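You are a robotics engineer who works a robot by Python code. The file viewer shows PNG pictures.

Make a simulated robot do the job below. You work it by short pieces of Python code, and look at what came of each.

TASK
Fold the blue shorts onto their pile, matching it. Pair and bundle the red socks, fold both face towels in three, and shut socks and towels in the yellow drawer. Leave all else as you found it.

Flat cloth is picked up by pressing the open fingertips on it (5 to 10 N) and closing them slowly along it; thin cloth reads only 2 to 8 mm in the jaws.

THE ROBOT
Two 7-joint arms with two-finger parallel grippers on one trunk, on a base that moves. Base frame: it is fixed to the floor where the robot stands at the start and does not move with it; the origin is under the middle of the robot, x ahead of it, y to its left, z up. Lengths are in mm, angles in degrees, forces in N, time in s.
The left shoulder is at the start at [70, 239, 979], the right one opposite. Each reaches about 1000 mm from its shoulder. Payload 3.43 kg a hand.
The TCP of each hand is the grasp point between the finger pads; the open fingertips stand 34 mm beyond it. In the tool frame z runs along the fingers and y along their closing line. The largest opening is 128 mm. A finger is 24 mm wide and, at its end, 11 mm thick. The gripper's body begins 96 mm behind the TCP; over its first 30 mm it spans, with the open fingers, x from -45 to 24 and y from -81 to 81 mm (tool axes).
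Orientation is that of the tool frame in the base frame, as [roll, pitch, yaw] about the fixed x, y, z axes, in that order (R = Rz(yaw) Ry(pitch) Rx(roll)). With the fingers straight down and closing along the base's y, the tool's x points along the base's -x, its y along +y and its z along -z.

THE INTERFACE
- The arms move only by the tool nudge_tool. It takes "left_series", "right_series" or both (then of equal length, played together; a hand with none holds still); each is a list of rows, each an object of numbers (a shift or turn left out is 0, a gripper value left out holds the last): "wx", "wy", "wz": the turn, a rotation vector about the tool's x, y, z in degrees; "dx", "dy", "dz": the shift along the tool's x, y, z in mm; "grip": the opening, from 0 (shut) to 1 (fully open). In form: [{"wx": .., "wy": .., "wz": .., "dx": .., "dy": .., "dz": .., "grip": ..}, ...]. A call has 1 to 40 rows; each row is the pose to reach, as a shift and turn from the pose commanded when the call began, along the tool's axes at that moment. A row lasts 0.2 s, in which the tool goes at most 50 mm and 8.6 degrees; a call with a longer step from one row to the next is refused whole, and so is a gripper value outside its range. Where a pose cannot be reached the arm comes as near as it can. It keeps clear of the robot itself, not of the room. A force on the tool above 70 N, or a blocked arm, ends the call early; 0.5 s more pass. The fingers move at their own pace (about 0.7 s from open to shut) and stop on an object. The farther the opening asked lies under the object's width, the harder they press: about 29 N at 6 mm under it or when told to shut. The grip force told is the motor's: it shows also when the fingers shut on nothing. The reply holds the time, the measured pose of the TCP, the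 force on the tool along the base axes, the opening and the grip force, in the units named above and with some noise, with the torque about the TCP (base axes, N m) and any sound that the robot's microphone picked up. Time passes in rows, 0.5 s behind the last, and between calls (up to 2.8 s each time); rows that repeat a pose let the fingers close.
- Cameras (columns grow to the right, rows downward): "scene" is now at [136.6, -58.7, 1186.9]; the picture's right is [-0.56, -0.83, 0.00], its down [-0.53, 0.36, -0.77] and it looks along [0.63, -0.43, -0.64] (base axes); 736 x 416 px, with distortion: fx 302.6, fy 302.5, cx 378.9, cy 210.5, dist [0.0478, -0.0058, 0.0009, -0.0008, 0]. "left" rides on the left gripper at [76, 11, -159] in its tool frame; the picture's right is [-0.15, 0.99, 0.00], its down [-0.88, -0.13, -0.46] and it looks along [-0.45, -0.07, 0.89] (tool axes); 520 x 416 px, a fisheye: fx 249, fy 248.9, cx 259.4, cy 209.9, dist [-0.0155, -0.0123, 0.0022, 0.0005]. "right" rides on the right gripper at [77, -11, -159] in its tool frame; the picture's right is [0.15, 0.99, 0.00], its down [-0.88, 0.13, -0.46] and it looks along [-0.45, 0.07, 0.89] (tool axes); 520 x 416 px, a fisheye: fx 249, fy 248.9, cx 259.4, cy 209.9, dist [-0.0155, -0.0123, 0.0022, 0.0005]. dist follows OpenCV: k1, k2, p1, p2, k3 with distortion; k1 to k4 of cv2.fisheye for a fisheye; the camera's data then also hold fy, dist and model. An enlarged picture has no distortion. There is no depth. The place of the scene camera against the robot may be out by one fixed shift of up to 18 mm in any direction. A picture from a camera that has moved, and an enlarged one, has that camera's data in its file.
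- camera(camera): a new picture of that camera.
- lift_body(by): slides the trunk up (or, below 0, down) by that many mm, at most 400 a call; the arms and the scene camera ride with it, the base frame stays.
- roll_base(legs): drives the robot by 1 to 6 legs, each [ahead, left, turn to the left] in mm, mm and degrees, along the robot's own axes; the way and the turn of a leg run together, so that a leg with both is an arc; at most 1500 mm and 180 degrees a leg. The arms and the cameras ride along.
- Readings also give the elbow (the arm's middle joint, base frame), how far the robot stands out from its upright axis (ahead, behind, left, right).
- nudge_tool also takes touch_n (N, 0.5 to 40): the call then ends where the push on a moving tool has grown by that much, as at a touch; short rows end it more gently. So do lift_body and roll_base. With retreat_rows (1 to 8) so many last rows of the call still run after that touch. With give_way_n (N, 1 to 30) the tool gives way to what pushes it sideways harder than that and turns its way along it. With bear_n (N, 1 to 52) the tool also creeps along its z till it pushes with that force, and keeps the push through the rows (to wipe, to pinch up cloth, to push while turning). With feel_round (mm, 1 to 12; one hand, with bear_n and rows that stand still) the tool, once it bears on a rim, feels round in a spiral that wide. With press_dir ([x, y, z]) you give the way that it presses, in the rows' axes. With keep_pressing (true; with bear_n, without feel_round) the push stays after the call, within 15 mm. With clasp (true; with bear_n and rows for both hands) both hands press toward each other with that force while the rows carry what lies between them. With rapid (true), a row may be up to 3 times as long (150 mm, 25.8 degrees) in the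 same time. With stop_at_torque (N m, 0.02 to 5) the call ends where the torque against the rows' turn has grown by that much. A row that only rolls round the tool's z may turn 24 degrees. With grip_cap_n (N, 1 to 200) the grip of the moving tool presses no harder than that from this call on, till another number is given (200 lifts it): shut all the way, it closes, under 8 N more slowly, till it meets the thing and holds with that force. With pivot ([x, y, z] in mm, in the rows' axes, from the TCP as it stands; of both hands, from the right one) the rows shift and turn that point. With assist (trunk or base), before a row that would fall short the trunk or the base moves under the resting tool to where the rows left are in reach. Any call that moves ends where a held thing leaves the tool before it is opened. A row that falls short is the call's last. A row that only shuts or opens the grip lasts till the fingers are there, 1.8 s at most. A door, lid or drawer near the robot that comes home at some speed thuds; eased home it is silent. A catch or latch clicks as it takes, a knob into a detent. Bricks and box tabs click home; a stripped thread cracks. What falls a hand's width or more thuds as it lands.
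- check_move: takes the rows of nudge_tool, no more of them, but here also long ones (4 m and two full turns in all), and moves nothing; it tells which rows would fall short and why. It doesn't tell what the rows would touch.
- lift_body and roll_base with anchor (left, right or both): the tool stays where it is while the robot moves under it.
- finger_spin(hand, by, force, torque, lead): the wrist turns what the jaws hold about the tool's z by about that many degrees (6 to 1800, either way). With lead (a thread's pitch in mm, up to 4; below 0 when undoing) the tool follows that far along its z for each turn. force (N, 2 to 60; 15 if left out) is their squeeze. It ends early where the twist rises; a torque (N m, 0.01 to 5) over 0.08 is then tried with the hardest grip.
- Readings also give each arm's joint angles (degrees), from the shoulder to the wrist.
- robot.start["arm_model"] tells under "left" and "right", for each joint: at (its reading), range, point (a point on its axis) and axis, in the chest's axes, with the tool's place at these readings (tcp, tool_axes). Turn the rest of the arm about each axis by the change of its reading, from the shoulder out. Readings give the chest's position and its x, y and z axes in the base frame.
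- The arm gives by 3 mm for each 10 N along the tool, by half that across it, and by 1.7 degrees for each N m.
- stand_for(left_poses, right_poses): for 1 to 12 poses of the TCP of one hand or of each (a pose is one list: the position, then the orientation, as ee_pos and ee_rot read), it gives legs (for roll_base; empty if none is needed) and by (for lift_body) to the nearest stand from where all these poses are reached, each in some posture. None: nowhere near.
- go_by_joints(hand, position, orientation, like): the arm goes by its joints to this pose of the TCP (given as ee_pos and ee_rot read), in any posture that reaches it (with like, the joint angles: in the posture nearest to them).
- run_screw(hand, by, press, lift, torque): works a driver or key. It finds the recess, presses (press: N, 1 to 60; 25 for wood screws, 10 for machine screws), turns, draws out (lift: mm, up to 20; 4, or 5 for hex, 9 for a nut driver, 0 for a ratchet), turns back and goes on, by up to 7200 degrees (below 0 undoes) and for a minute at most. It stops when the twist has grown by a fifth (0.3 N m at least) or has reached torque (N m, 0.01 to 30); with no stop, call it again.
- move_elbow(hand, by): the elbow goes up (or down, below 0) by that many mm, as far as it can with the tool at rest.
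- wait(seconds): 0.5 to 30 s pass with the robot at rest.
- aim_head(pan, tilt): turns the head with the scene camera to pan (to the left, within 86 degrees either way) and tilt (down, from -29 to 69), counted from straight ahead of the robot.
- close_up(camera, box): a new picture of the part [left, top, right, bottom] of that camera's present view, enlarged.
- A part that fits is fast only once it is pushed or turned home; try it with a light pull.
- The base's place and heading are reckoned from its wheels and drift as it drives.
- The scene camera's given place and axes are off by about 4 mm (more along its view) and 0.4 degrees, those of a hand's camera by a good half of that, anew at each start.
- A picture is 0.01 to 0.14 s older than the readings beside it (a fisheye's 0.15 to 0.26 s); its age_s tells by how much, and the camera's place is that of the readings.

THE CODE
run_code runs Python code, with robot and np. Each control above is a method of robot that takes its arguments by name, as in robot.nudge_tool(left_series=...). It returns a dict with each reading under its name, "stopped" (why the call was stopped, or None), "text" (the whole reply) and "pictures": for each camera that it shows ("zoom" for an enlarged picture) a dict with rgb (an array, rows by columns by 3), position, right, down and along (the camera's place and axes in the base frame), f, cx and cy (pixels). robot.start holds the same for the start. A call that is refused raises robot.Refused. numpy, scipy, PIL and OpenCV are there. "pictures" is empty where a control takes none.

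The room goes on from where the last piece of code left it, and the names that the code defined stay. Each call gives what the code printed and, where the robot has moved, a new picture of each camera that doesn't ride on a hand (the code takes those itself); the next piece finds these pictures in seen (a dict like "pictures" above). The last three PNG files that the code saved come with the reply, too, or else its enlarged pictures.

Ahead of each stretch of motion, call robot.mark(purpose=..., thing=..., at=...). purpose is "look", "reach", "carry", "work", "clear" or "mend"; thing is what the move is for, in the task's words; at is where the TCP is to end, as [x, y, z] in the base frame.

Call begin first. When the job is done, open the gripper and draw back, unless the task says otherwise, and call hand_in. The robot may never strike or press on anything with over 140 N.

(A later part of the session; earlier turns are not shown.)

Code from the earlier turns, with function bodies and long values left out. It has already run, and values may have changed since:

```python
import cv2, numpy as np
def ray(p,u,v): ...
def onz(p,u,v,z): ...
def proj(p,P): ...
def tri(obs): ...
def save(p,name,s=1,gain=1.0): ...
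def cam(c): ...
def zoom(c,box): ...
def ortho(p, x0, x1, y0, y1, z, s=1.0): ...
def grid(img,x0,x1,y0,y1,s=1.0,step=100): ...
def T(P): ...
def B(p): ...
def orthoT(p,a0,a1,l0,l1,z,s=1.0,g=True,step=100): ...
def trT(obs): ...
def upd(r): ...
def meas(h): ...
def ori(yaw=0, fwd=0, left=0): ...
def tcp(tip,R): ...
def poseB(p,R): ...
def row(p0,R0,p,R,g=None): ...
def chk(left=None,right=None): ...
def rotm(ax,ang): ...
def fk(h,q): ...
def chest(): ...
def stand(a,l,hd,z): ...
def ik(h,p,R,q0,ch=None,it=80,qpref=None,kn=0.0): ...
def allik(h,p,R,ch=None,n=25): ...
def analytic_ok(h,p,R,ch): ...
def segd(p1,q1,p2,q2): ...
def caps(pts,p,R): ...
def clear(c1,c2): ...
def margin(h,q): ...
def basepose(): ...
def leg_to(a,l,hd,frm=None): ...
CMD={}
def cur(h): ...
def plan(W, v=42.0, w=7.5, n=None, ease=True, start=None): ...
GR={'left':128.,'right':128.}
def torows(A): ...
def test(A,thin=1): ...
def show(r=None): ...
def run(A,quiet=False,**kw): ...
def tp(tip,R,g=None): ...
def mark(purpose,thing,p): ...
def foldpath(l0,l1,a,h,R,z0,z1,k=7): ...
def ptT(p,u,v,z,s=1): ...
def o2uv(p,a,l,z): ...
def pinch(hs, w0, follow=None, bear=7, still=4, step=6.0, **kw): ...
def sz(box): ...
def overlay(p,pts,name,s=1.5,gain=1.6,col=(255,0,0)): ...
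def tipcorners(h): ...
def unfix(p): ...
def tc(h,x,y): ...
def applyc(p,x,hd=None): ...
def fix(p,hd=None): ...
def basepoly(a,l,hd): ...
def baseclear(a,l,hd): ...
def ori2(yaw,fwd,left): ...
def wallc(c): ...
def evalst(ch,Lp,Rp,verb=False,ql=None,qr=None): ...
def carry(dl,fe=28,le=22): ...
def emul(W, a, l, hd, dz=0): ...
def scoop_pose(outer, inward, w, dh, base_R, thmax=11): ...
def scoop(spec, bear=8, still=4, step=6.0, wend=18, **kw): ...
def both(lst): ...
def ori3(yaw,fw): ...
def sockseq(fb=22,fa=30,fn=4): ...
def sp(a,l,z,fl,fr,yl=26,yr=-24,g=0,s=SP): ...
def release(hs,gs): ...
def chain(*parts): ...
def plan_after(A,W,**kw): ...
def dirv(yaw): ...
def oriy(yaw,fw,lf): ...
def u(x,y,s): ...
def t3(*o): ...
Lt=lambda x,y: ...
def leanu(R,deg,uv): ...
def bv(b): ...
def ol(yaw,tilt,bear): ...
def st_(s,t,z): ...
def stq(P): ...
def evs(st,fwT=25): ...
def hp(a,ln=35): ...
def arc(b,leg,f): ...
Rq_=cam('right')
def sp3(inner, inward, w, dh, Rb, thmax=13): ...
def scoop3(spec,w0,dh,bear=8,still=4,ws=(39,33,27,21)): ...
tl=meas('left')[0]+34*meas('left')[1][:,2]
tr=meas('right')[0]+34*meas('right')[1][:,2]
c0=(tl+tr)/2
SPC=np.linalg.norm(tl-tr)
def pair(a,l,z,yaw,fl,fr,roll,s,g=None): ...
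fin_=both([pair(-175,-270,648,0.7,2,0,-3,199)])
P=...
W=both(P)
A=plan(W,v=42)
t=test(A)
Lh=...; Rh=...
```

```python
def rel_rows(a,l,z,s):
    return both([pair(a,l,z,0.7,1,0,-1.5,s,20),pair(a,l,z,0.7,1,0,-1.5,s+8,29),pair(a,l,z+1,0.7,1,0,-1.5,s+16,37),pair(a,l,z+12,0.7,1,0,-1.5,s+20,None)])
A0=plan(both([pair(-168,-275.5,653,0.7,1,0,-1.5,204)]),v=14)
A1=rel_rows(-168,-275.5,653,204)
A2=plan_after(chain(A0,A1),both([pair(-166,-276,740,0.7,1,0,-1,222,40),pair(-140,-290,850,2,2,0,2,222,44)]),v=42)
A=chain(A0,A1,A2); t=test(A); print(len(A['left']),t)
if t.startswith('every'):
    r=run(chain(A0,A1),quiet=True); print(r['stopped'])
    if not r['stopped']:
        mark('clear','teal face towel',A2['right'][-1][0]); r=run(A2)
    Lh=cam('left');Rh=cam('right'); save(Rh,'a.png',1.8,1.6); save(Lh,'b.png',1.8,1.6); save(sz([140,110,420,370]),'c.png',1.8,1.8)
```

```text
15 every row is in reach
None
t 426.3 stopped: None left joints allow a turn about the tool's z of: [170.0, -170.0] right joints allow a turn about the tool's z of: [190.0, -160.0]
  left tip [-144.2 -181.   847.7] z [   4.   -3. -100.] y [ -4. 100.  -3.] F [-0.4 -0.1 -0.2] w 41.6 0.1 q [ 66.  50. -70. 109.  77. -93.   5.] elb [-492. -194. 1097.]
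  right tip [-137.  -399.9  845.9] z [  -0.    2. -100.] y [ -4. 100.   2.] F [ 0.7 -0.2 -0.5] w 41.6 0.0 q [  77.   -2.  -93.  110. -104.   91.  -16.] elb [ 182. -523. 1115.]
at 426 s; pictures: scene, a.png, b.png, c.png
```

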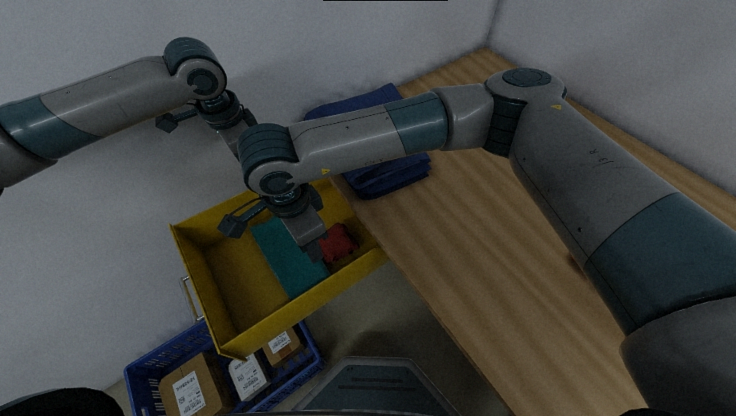

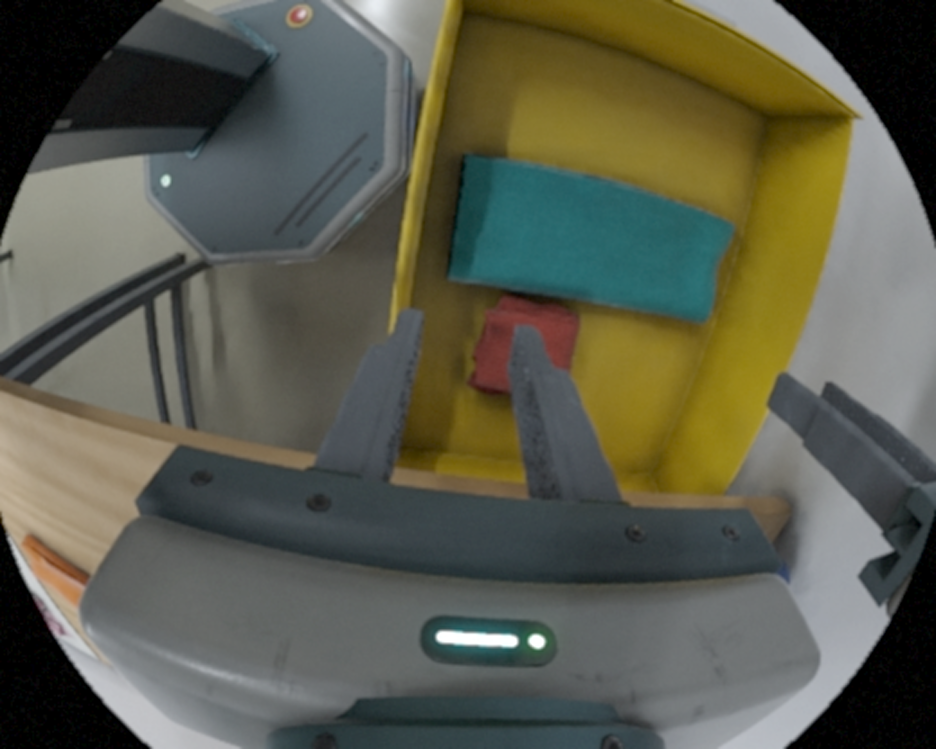

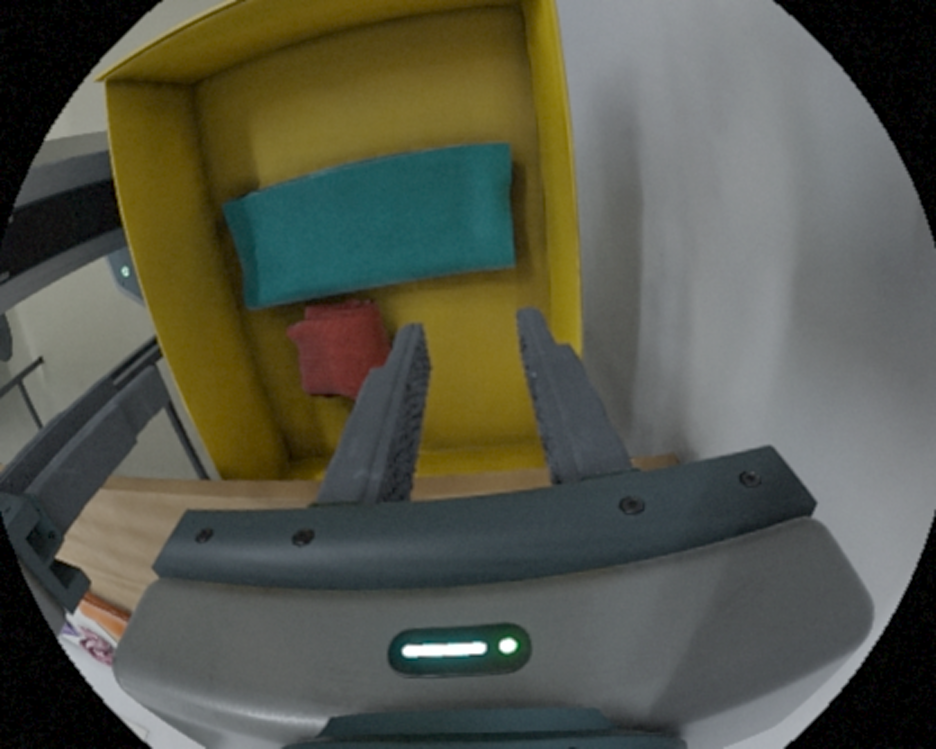

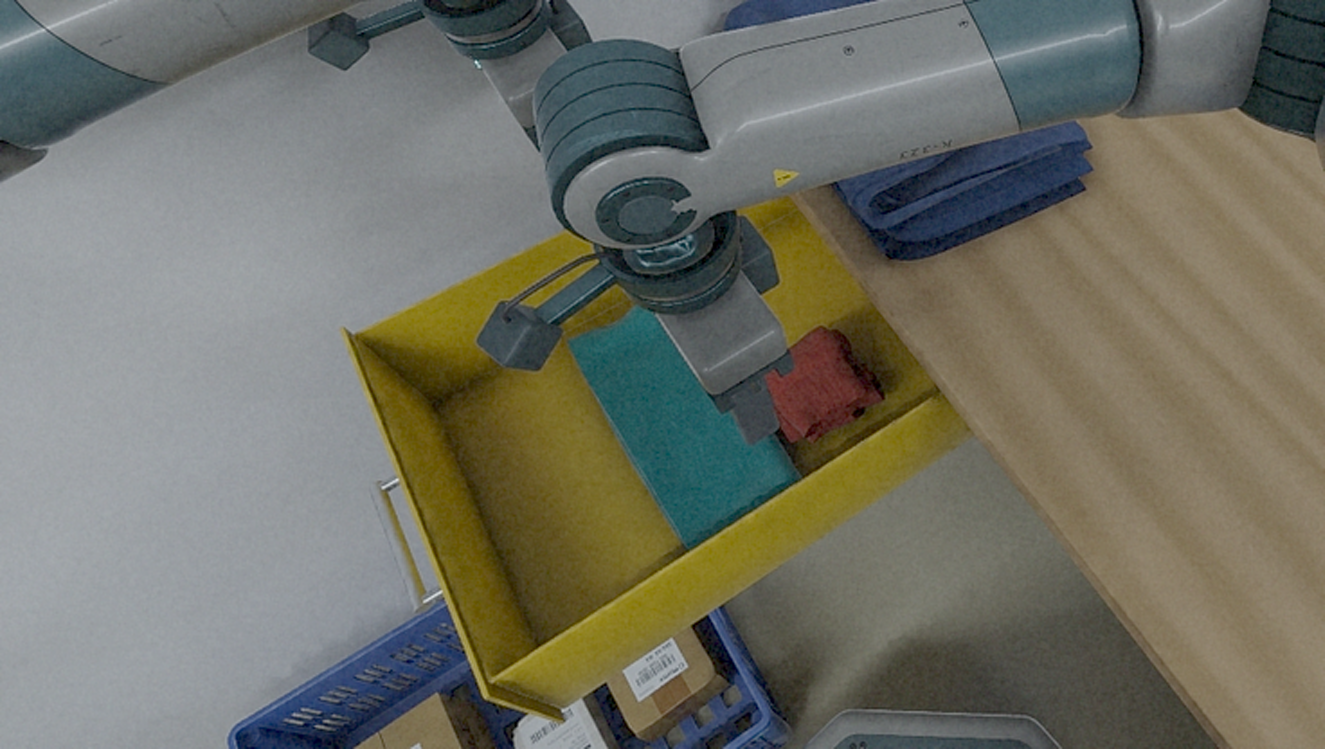

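```python
print('teal near edge',ptT(Lh,508,143,645,1.8),ptT(Rh,465,156,645,1.8),'front',ptT(Lh,196,85,636,1.8),ptT(Rh,768,118,636,1.8),'front top',ptT(Lh,107,80,768,1.8),ptT(Rh,850,117,768,1.8))
print('orange from right cam',[ptT(Rq_,x,y,812,1.8) for x,y in [(505,373)]])
bp=basepose(); oL=np.array([360,-718,0.]); oR=np.array([302,-982,0.]); vO=(oL-oR)/np.linalg.norm(oL-oR); yO=np.degrees(np.arctan2(vO[1],vO[0]))-90; print(yO,bp)
for hd in (24,28,32,36):
    pL=sp3(oL-vO*41+[0,0,810],-vO,46,6.3,ori3(yO,14)); pR=sp3(oR+vO*41+[0,0,810],vO,46,6.3,ori3(yO,4))
    print(hd,baseclear(bp[0],bp[1],hd),np.array(evalst(stand(bp[0]+3,bp[1]+1,hd,1210),[pL]*2,[pR]*2,True,ql=[66,5,-65,75,60,-85,20],qr=[60,60,-75,120,-105,80,-80])))
for hd in (53.5,60,66,72):
    W=both([pair(-296,-276,830,0.7,1,0,0,205),pair(-296,-276,650,0.7,1,0,-1.5,205)])
    print(hd,baseclear(bp[0],bp[1],hd),np.array(evalst(stand(bp[0]+3,bp[1]+1,hd,1210),W['left'],W['right'],True)), test(plan(emul(W,bp[0],bp[1],hd)),2)[:200])
```

```text
teal near edge [-232.2 -141.5  645. ] [-221.8 -412.   645. ] front [-360.5 -431.3  636. ] [-360.  -119.9  636. ] front top [-362.3 -433.   768. ] [-359.  -127.9  768. ]
orange from right cam [array([ 304.3, -715.1,  812. ])]
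-12.390856660680896 [-261.2 -798.9   53.5]
[ 63.  -3. -75.  81.  56. -86.  42.] 0 [  45.   73.  -62.  128. -113.   79.  -91.] 0 78 360 [  76. -442. 1024.] [  171. -1307.  1114.]
[ 63.  -3. -75.  81.  56. -85.  42.] 0 [  44.   73.  -61.  128. -113.   79.  -91.] 0 78 360 [  77. -442. 1025.] [  170. -1307.  1113.]
24 (37, 83) [  0.   78.   16.5 359.8]
[ 62.  -8. -75.  77.  55. -85.  38.] 0 [  37.   79.  -56.  130. -113.   75.  -89.] 0 78 373 [  62. -455. 1024.] [  178. -1306.  1135.]
[ 63.  -8. -75.  77.  55. -85.  38.] 0 [  35.   79.  -55.  130. -113.   75.  -89.] 0 78 373 [  62. -455. 1025.] [  177. -1306.  1134.]
28 (39, 78) [  0.   78.   14.3 373.2]
[ 62. -13. -75.  72.  54. -85.  35.] 0 [  28.   86.  -52.  132. -113.   69.  -87.] 0 78 388 [  48. -470. 1025.] [  189. -1300.  1170.]
[ 62. -13. -75.  72.  54. -85.  35.] 0 [  26.   85.  -50.  132. -113.   69.  -87.] 0 78 388 [  48. -470. 1025.] [  188. -1301.  1168.]
32 (42, 71) [  0.   78.   10.2 388. ]
[ 61. -18. -74.  68.  53. -85.  31.] 0 [  22.   93.  -51.  133. -114.   61.  -84.] 0 78 404 [  34. -486. 1026.] [  204. -1286.  1217.]
[ 61. -18. -74.  68.  53. -85.  31.] 0 [  19.   93.  -49.  133. -114.   61.  -84.] 0 78 405 [  34. -487. 1026.] [  204. -1286.  1218.]
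36 (46, 64) [  0.   78.    5.2 404.3]
[ 48.  68. -56. 118.  74. -91.  -7.] 0 [  84.  -21. -103.   92.  -96.   80.  -10.] 57 15 67 [-632. -249. 1097.] [  55. -467. 1162.]
[ 34.  60. -63. 105.  58. -74. -10.] 0 [  59.  -21. -110.   75. -115.   78.  -21.] 47 8 70 [-612. -270. 1022.] [  21. -514. 1001.]
53.5 (58, 82) [57.3  7.5  2.  66.5] right hand would fall short: row 4, 5, 6, 7 (row 4: the arm would meet the robot's body; short by 42.0 mm and 1.0 degrees; no clear posture reaches the last pose from here; it does with the base 71.0 
[ 56.  58. -63. 114.  73. -94.  -9.] 0 [  89.  -20. -106.   96.  -93.   74.   -4.] 0 15 67 [-629. -259. 1083.] [  26. -432. 1194.]
[ 41.  52. -66. 101.  57. -78. -13.] 0 [  65.  -20. -114.   80. -110.   73.  -14.] 0 8 70 [-612. -289. 1001.] [   9. -469. 1032.]
60 (51, 84) [ 0.   7.5  3.2 66.5] every row is in reach
[ 61.  50. -68. 109.  73. -94. -10.] 0 [  88.  -14. -106.  100.  -94.   75.    0.] 0 15 67 [-626. -269. 1079.] [  30. -407. 1190.]
[ 45.  45. -70.  96.  57. -80. -16.] 0 [  66.  -14. -112.   84. -111.   73.   -9.] 0 8 70 [-608. -306.  989.] [  16. -445. 1031.]
66 (39, 82) [ 0.   7.5  9.1 66.5] every row is in reach
[ 65.  42. -72. 104.  73. -94. -13.] 0 [  87.   -8. -105.  104.  -96.   76.    4.] 0 15 67 [-622. -282. 1078.] [  32. -381. 1185.]
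[ 49.  37. -72.  92.  57. -81. -20.] 0 [  66.   -8. -111.   89. -113.   73.   -5.] 0 8 70 [-603. -323.  981.] [  21. -420. 1029.]
72 (38, 76) [ 0.   7.5 15.1 66.5] every row is in reach
at 426 s; pictures: scene
```

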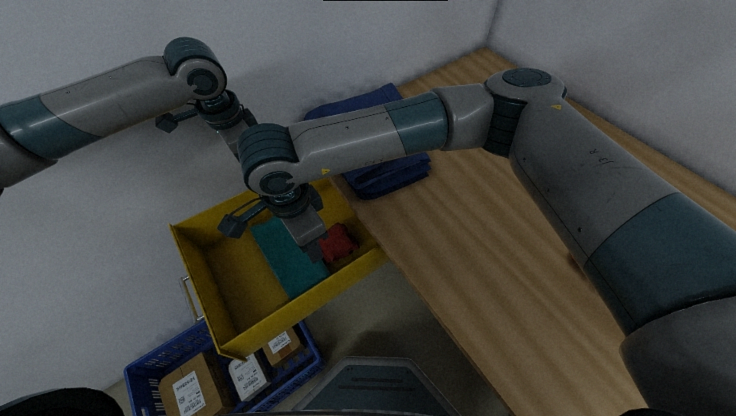

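```python
RoL=ori3(yO,13); RoR=ori3(yO,4)
pL=sp3(oL-vO*41+[0,0,885],-vO,46,6.3,RoL); pR=sp3(oR+vO*41+[0,0,880],vO,46,6.3,RoR)
E=emul({'left':[(*pL,46)],'right':[(*pR,46)]},bp[0],bp[1],28.5)
print([x[0][0] for x in E.values()])
W=both([pair(-95,-315,940,3,3,1,3,222,44),pair(100,-450,962,8,8,2,5,225,46)])
W={h:W[h]+E[h] for h in W}
A=plan(W,v=46); t=test(A); print(len(A['left']),t,np.array(evalst(chest(),W['left'],W['right'])))
if t.startswith('every'):
    mark('reach','orange face towel',pR[0]); r=run(A)
    if not r['stopped']:
        r=upd(robot.roll_base(legs=[[0,0,-25]])); CMD.clear(); show(); print(basepose())
    Lh=cam('left');Rh=cam('right'); save(Rh,'a.png',1.8,1.6); save(Lh,'b.png',1.8,1.6)
```

```text
[array([ 263.3, -478.9,  915.4]), array([ 321.2, -713.3,  911.2])]
17 every row is in reach [ 0.  47.3  2.9 90.2]
t 431.1 stopped: None left joints allow a turn about the tool's z of: [220.0, -140.0] right joints allow a turn about the tool's z of: [260.0, -80.0]
  left tip [ 272.2 -481.3  877.7] z [ 24.  -5. -97.] y [-22.  97. -11.] F [-0.  -0.2  0.5] w 44.5 0.0 q [ 72.  -8. -77.  79.  65. -87.  43.] elb [-101. -331. 1090.]
  right tip [ 322.9 -707.6  874.5] z [  4.  12. -99.] y [-22.  97.  10.] F [0.6 0.2 0. ] w 44.5 0.0 q [  71.   83.  -82.  134. -104.   78.  -87.] elb [  359. -1072.  1188.]
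t 432.9 stopped: None
  left tip [ 357.4 -741.5  877.6] z [ 19. -15. -97.] y [ 22.  97. -11.] F [-0.4 -0.2  0.4] w 44.5 0.0 q [ 72.  -8. -77.  79.  65. -87.  43.] elb [  86. -445. 1090.]
  right tip [ 305.1 -967.2  875.2] z [  8.   9. -99.] y [22. 97. 10.] F [ 0.3 -0.7  0.5] w 44.5 0.1 q [  71.   83.  -82.  134. -104.   78.  -87.] elb [  182. -1312.  1188.]
[-260.9 -800.1   27.7]
at 433 s; pictures: scene, a.png, b.png
```

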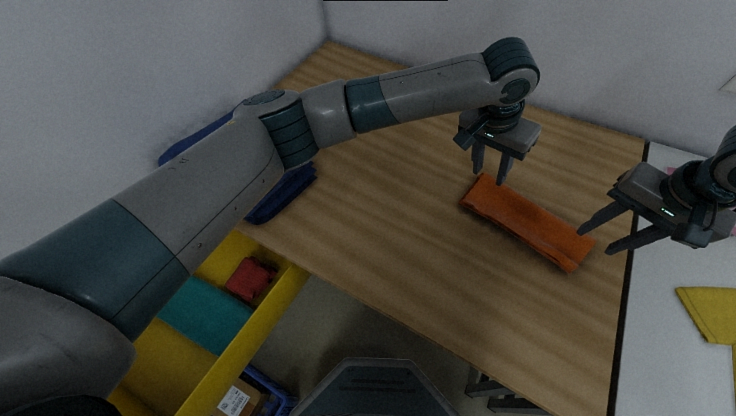

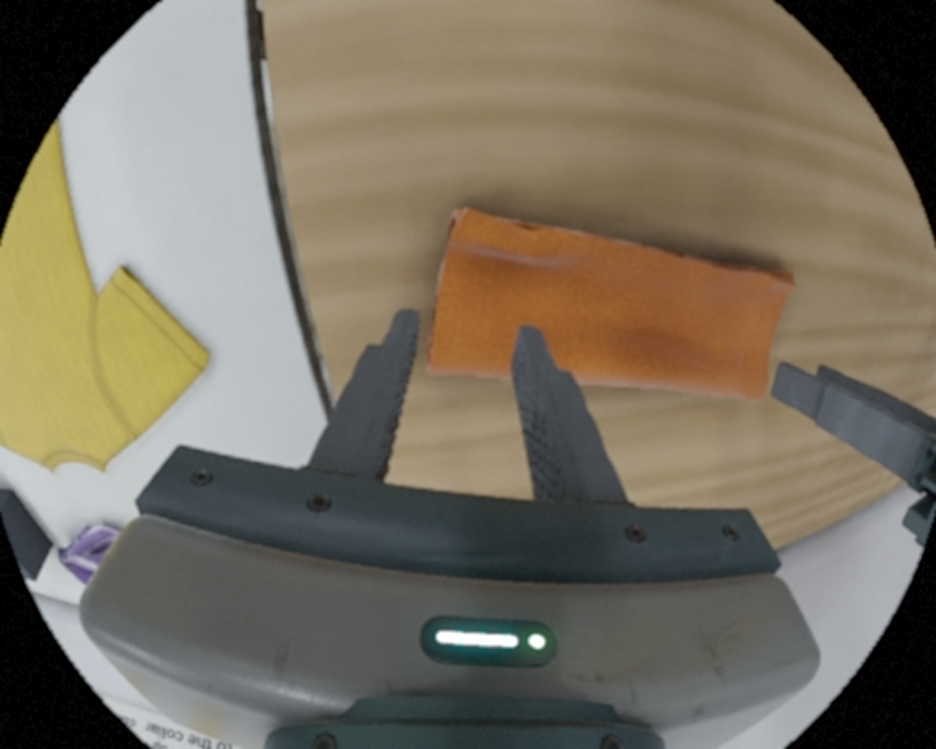

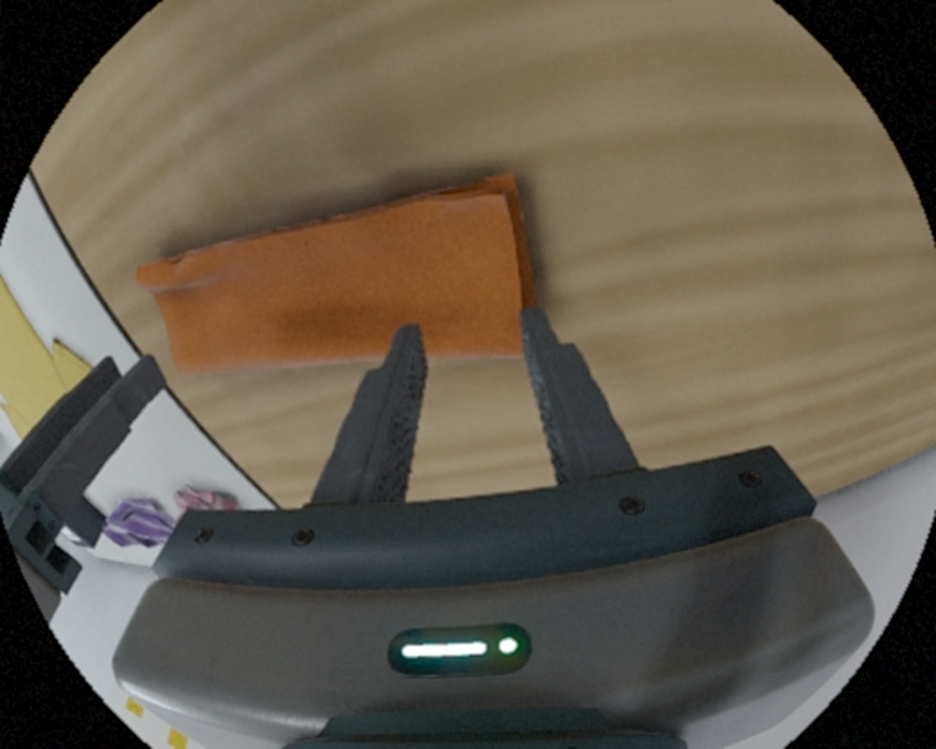

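```python
print('L lower',[ptT(Lh,x,y,804,1.8) for x,y in [(514,175),(536,300)]],'L top',[ptT(Lh,x,y,818,1.8) for x,y in [(504,197),(520,290),(522,355)]])
print('R',[ptT(Rh,x,y,812,1.8) for x,y in [(456,212),(436,290),(428,372)]], t3((Rh,428,372,1.8),(Lh,178,371,1.8)),t3((Rh,766,396,1.8),(Lh,522,355,1.8)))
z=zoom('right',[20,350,180,416]); save(z['rgb'][::-1,::-1].copy(),'a.png',2,1.3)
save(zoom('right',[200,100,320,220]),'b.png',1.8,1.5); save(sz([445,160,605,285]),'c.png',1.5,1.6)
```

```text
L lower [array([ 310.1, -701.7,  804. ]), array([ 391. , -713.5,  804. ])] L top [array([ 316.7, -709.7,  818. ]), array([ 373.5, -719. ,  818. ]), array([ 419.7, -731.7,  818. ])]
R [array([ 258.9, -962.8,  812. ]), array([ 304.2, -978.6,  812. ]), array([ 359.2, -989.9,  812. ])] (array([ 344.6, -988.5,  831. ]), [3.0, 3.0]) (array([ 404.4, -727.9,  835.9]), [1.6, 1.6])
at 433 s; pictures: a.png, b.png, c.png
```

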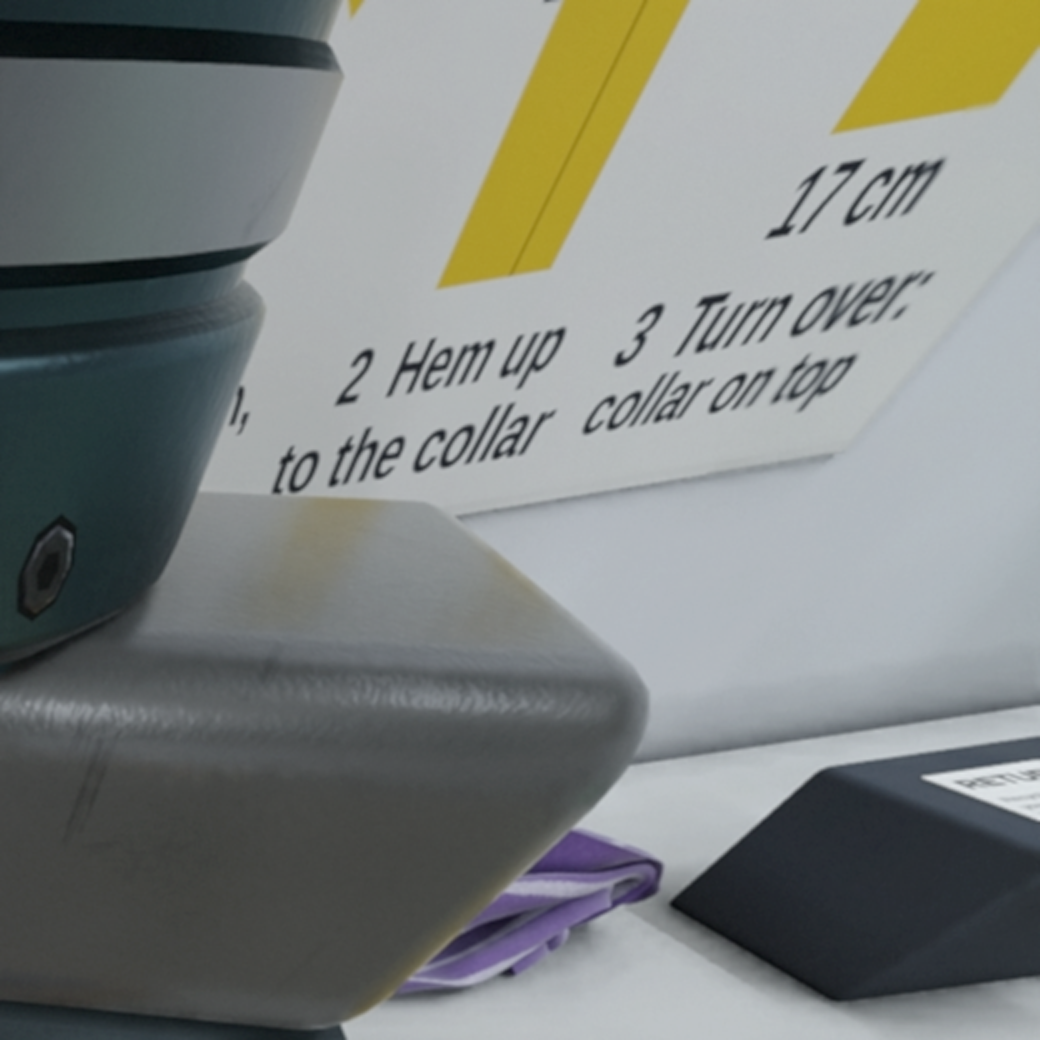

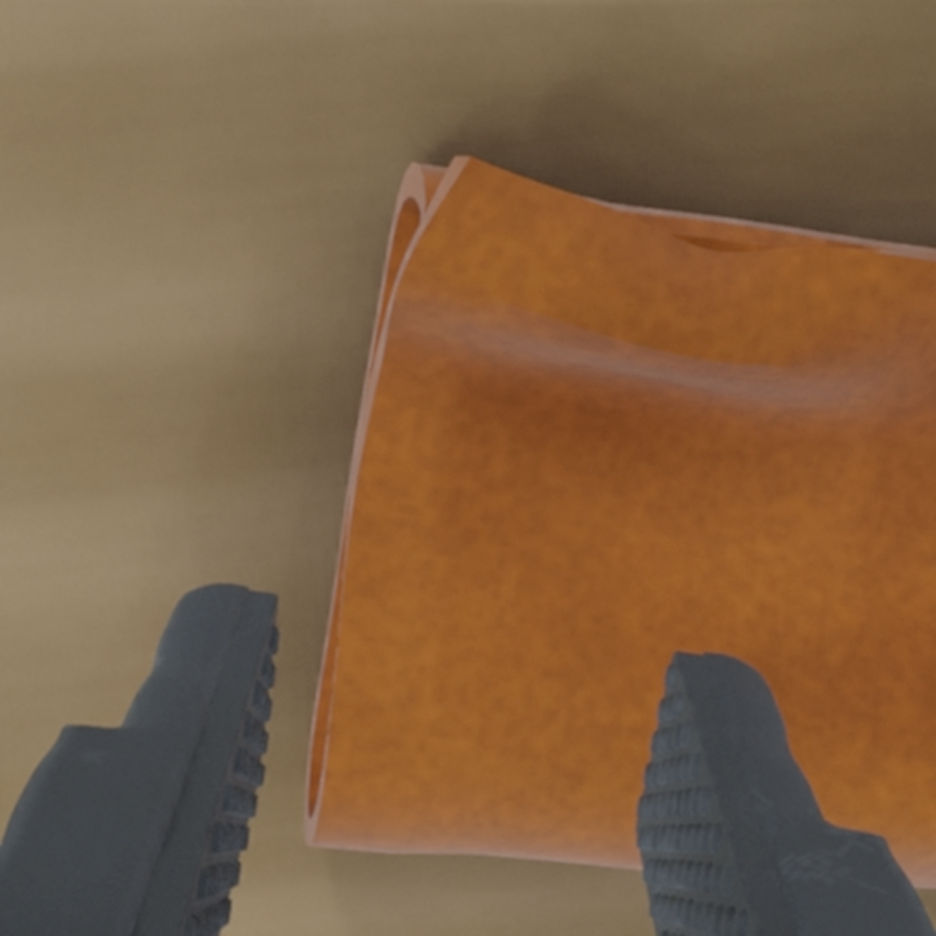

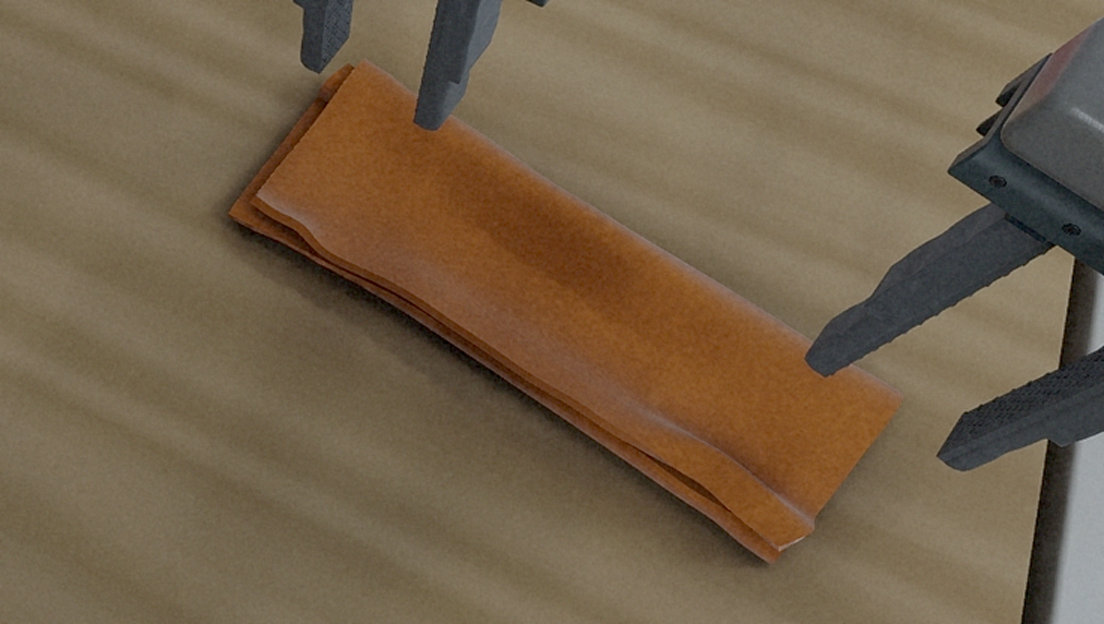

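```python
oL=np.array([361,-710,0.]); oR=np.array([304,-978,0.]); vO=(oL-oR)/np.linalg.norm(oL-oR); yO=np.degrees(np.arctan2(vO[1],vO[0]))-90; print(yO)
RoL=ori3(yO,13); RoR=ori3(yO,4); GR.update(left=44.5,right=44.5)
pL=sp3(oL-vO*44+[0,0,801+6.3+2.7+7],-vO,48,6.3,RoL); pR=sp3(oR+vO*42.5+[0,0,801+6.3+1+6],vO,48,6.3,RoR)
A=plan({'left':[(*pL,48)],'right':[(*pR,48)]},v=20); t=test(A); print(t)
if t.startswith('every'):
    run(A)
    save(zoom('right',[170,110,350,254]),'a.png',1.4,1.6); save(zoom('left',[170,110,350,254]),'b.png',1.4,1.6)
```

```text
-12.007126587838712
every row is in reach
t 434.7 stopped: None left joints allow a turn about the tool's z of: [220.0, -150.0] right joints allow a turn about the tool's z of: [260.0, -80.0]
  left tip [ 356.4 -730.1  814.8] z [ 20. -15. -97.] y [ 21.  97. -11.] F [-0.3 -0.6  0.8] w 47.5 0.0 q [ 67.  -6. -80.  78.  61. -83.  41.] elb [  71. -439. 1053.]
  right tip [ 308.1 -960.3  811.9] z [  9.   9. -99.] y [21. 97. 11.] F [-0.4 -0.2  1. ] w 47.7 0.0 q [  64.   80.  -86.  130. -112.   71.  -86.] elb [  192. -1301.  1167.]
at 435 s; pictures: scene, a.png, b.png
```

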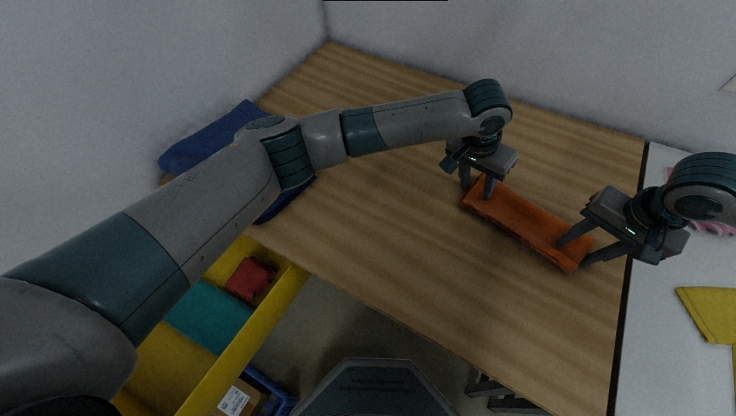

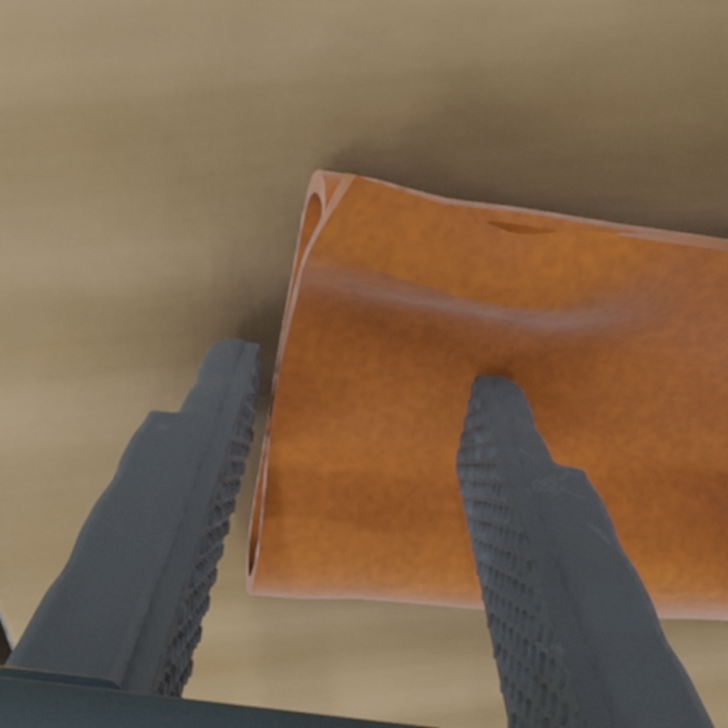

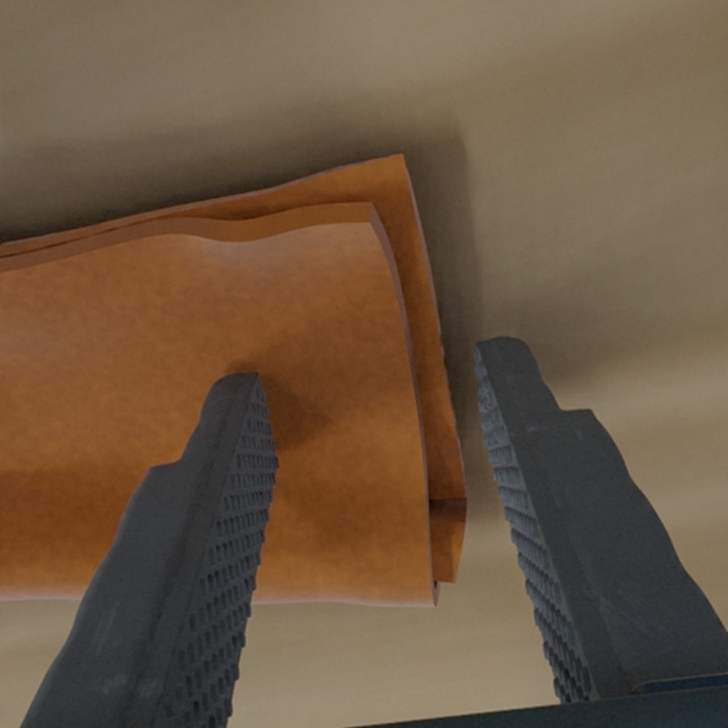

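```python
r=scoop3({'left':(-vO,RoL),'right':(vO,RoR)},48,6.3,ws=(41,34,28,22))
save(zoom('right',[170,110,350,254]),'a.png',1.4,1.6); save(zoom('left',[170,110,350,254]),'b.png',1.4,1.6); save(sz([445,160,605,285]),'c.png',1.5,1.6)
```

```text
t 437.8 stopped: None left joints allow a turn about the tool's z of: [210.0, -150.0] right joints allow a turn about the tool's z of: [260.0, -80.0]
  left tip [ 355.4 -745.5  809.4] z [ 18. -23. -96.] y [ 21.  96. -19.] F [-0.9  2.   6.6] w 7.8 18.3 q [ 65.  -6. -78.  76.  63. -80.  40.] elb [  67. -444. 1042.]
  right tip [ 311.9 -945.   806.7] z [ 11.  18. -98.] y [20. 96. 20.] F [ 0.7 -2.3  7.5] w 13.0 26.9 q [  62.   80.  -85.  130. -113.   64.  -87.] elb [  189. -1305.  1166.]
at 438 s; pictures: scene, a.png, b.png, c.png
```

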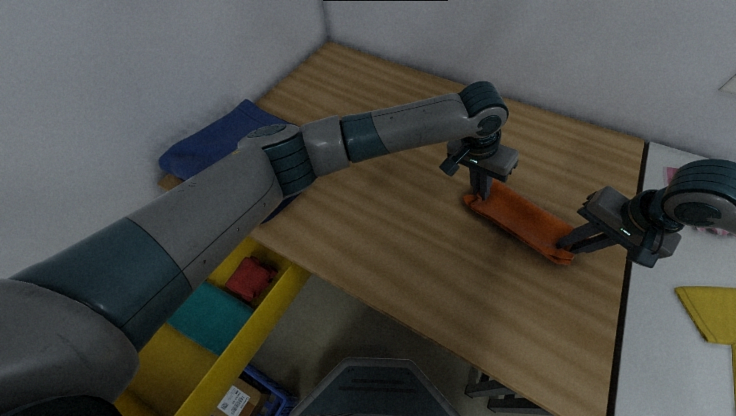

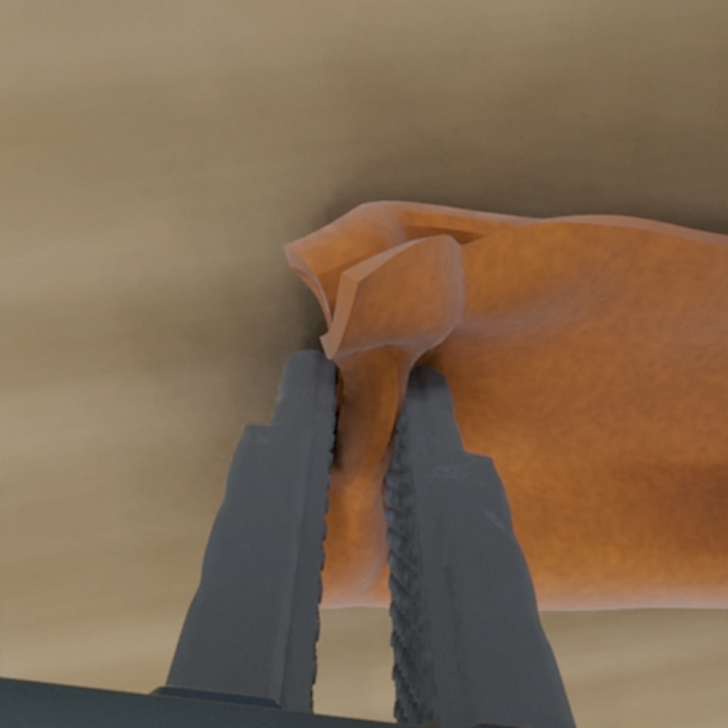

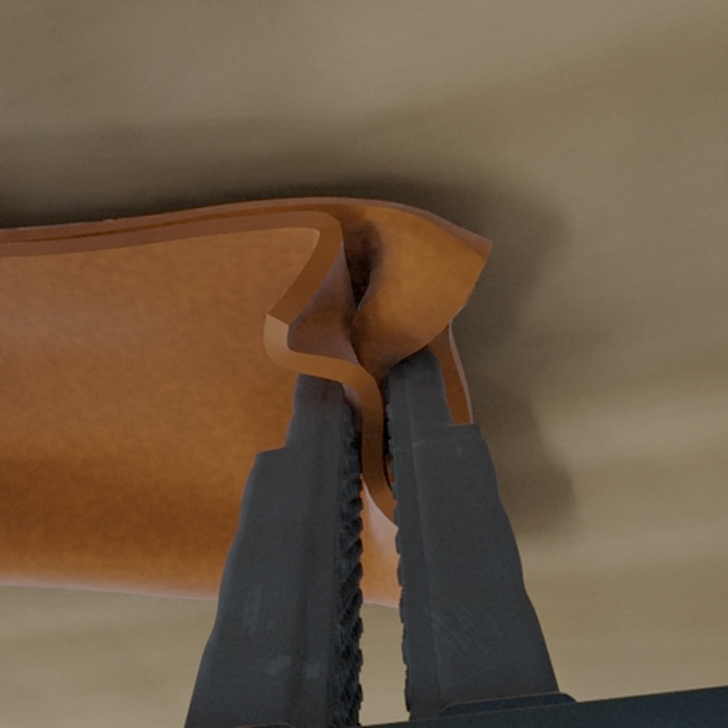

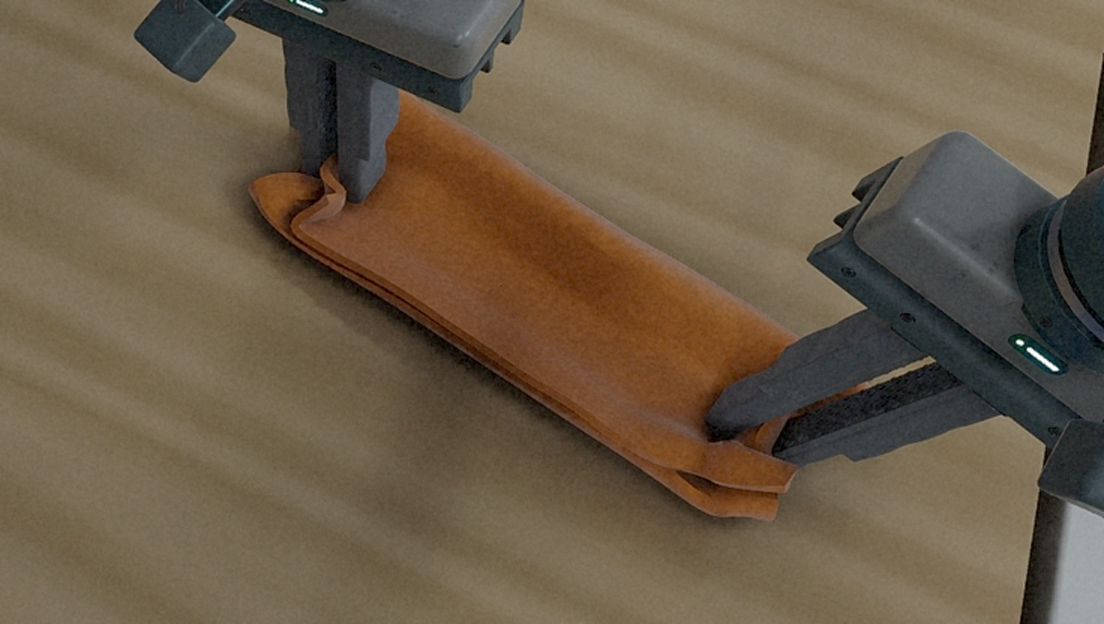

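```python
GR.update(left=0,right=0); CMD.clear()
tl=meas('left')[0]+34*meas('left')[1][:,2]; tr=meas('right')[0]+34*meas('right')[1][:,2]; c0=(tl+tr)/2; SPC=np.linalg.norm(tl-tr); print(c0,SPC)
W=both([pair(c0[0],c0[1]+2,835,yO,13,4,11,204),pair(c0[0]-2,c0[1]+10,872,yO,13,4,10,205)])
A=plan(W,v=22); t=test(A); print(len(A['left']),t)
if t.startswith('every'):
    mark('carry','orange face towel',[-296,-378,684]); r=run(A)
    save(zoom('right',[150,90,400,290]),'a.png',1.6,1.6); save(zoom('left',[150,90,400,290]),'b.png',1.6,1.6); save(sz([445,130,625,285]),'c.png',1.5,1.6)
```

```text
[ 333.6 -845.2  808.1] 204.2219090891651
6 every row is in reach
t 439.4 stopped: None left joints allow a turn about the tool's z of: [210.0, -150.0] right joints allow a turn about the tool's z of: [260.0, -80.0]
  left tip [ 352.4 -735.9  868.7] z [ 18. -22. -96.] y [ 22.  96. -18.] F [-0.3 -0.4 -0.5] w 7.1 17.4 q [ 69.  -5. -75.  81.  66. -86.  41.] elb [  75. -430. 1071.]
  right tip [ 310.3 -935.2  869.1] z [ 10.  15. -98.] y [20. 96. 17.] F [ 0.3 -0.7 -0.6] w 12.2 25.2 q [  68.   80.  -80.  133. -106.   74.  -86.] elb [  194. -1302.  1178.]
at 439 s; pictures: scene, a.png, b.png, c.png
```

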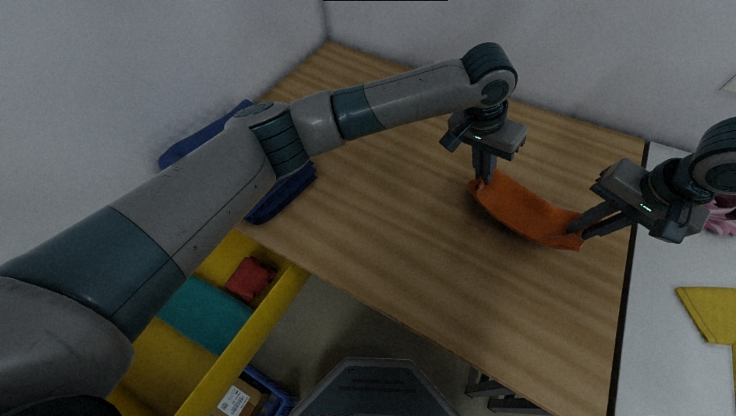

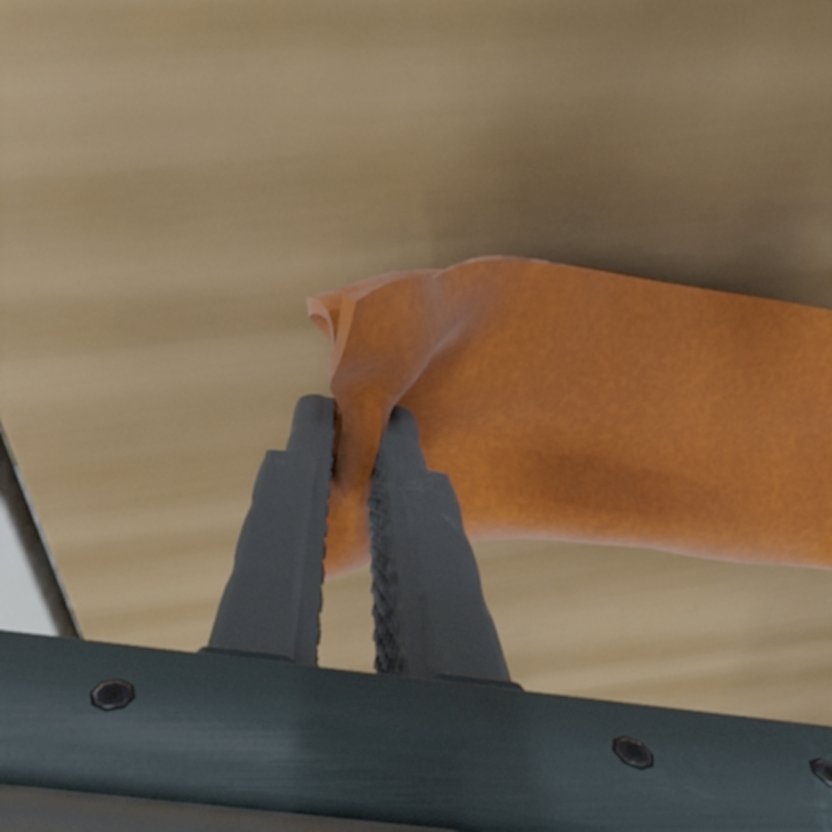

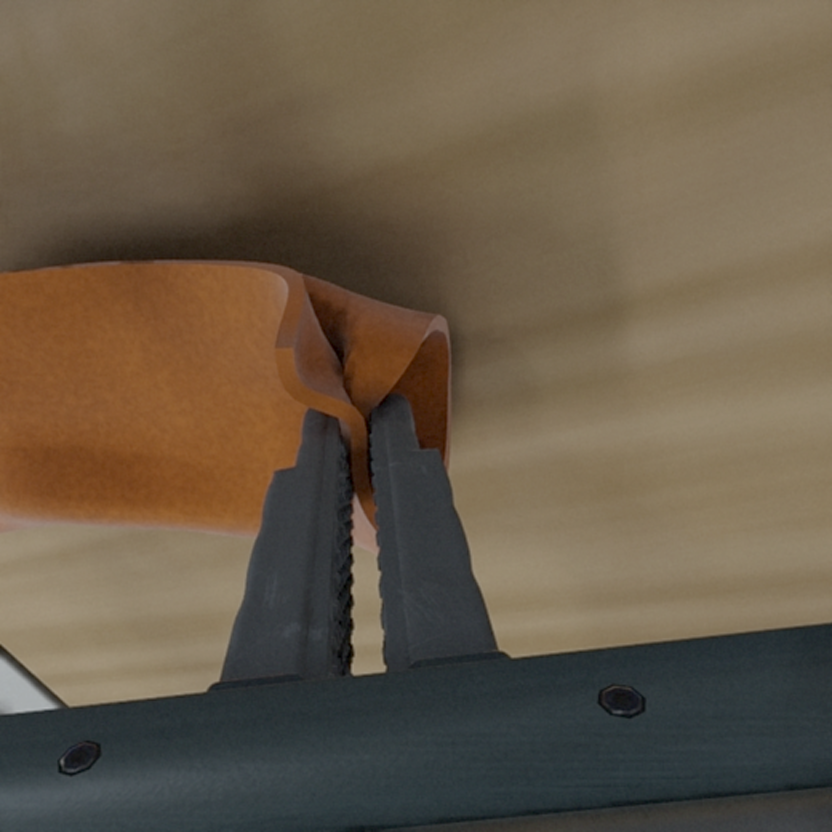

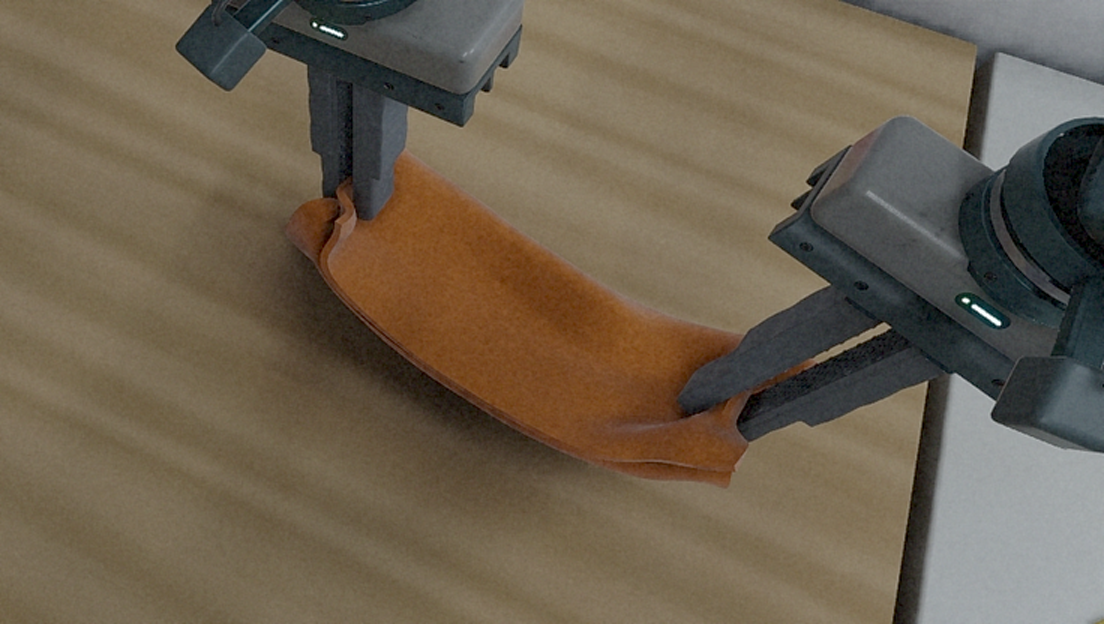

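```python
bp=basepose()
W=both([pair(322,-805,935,-12,11,4,8,207),pair(300,-720,975,-14,9,3,6,208)])
A=plan(W,v=40); t=test(A); print(len(A['left']),t)
if t.startswith('every'):
    r=run(A,quiet=True)
    if not r['stopped']:
        r=upd(robot.roll_base(legs=[[0,0,65.5-bp[2]]])); CMD.clear(); show(); print(basepose())
    Lh=cam('left');Rh=cam('right'); save(Rh,'a.png',1.8,1.6); save(Lh,'b.png',1.8,1.6)
```

```text
7 every row is in reach
t 443.7 stopped: None
  left tip [  95.8 -301.2  971.5] z [ 18.  -4. -98.] y [-39.  91. -11.] F [-0.  -1.2  0.2] w 6.9 16.4 q [ 78.   5. -69.  88.  76. -98.  37.] elb [-277. -249. 1135.]
  right tip [ 177.4 -490.5  971.9] z [  1.  11. -99.] y [-40.  91.  10.] F [ 0.4 -0.1 -0.7] w 12.0 23.4 q [ 83.  59. -75. 135. -92.  95. -63.] elb [ 408. -759. 1188.]
[-263.  -795.6   65.3]
at 444 s; pictures: scene, a.png, b.png
```

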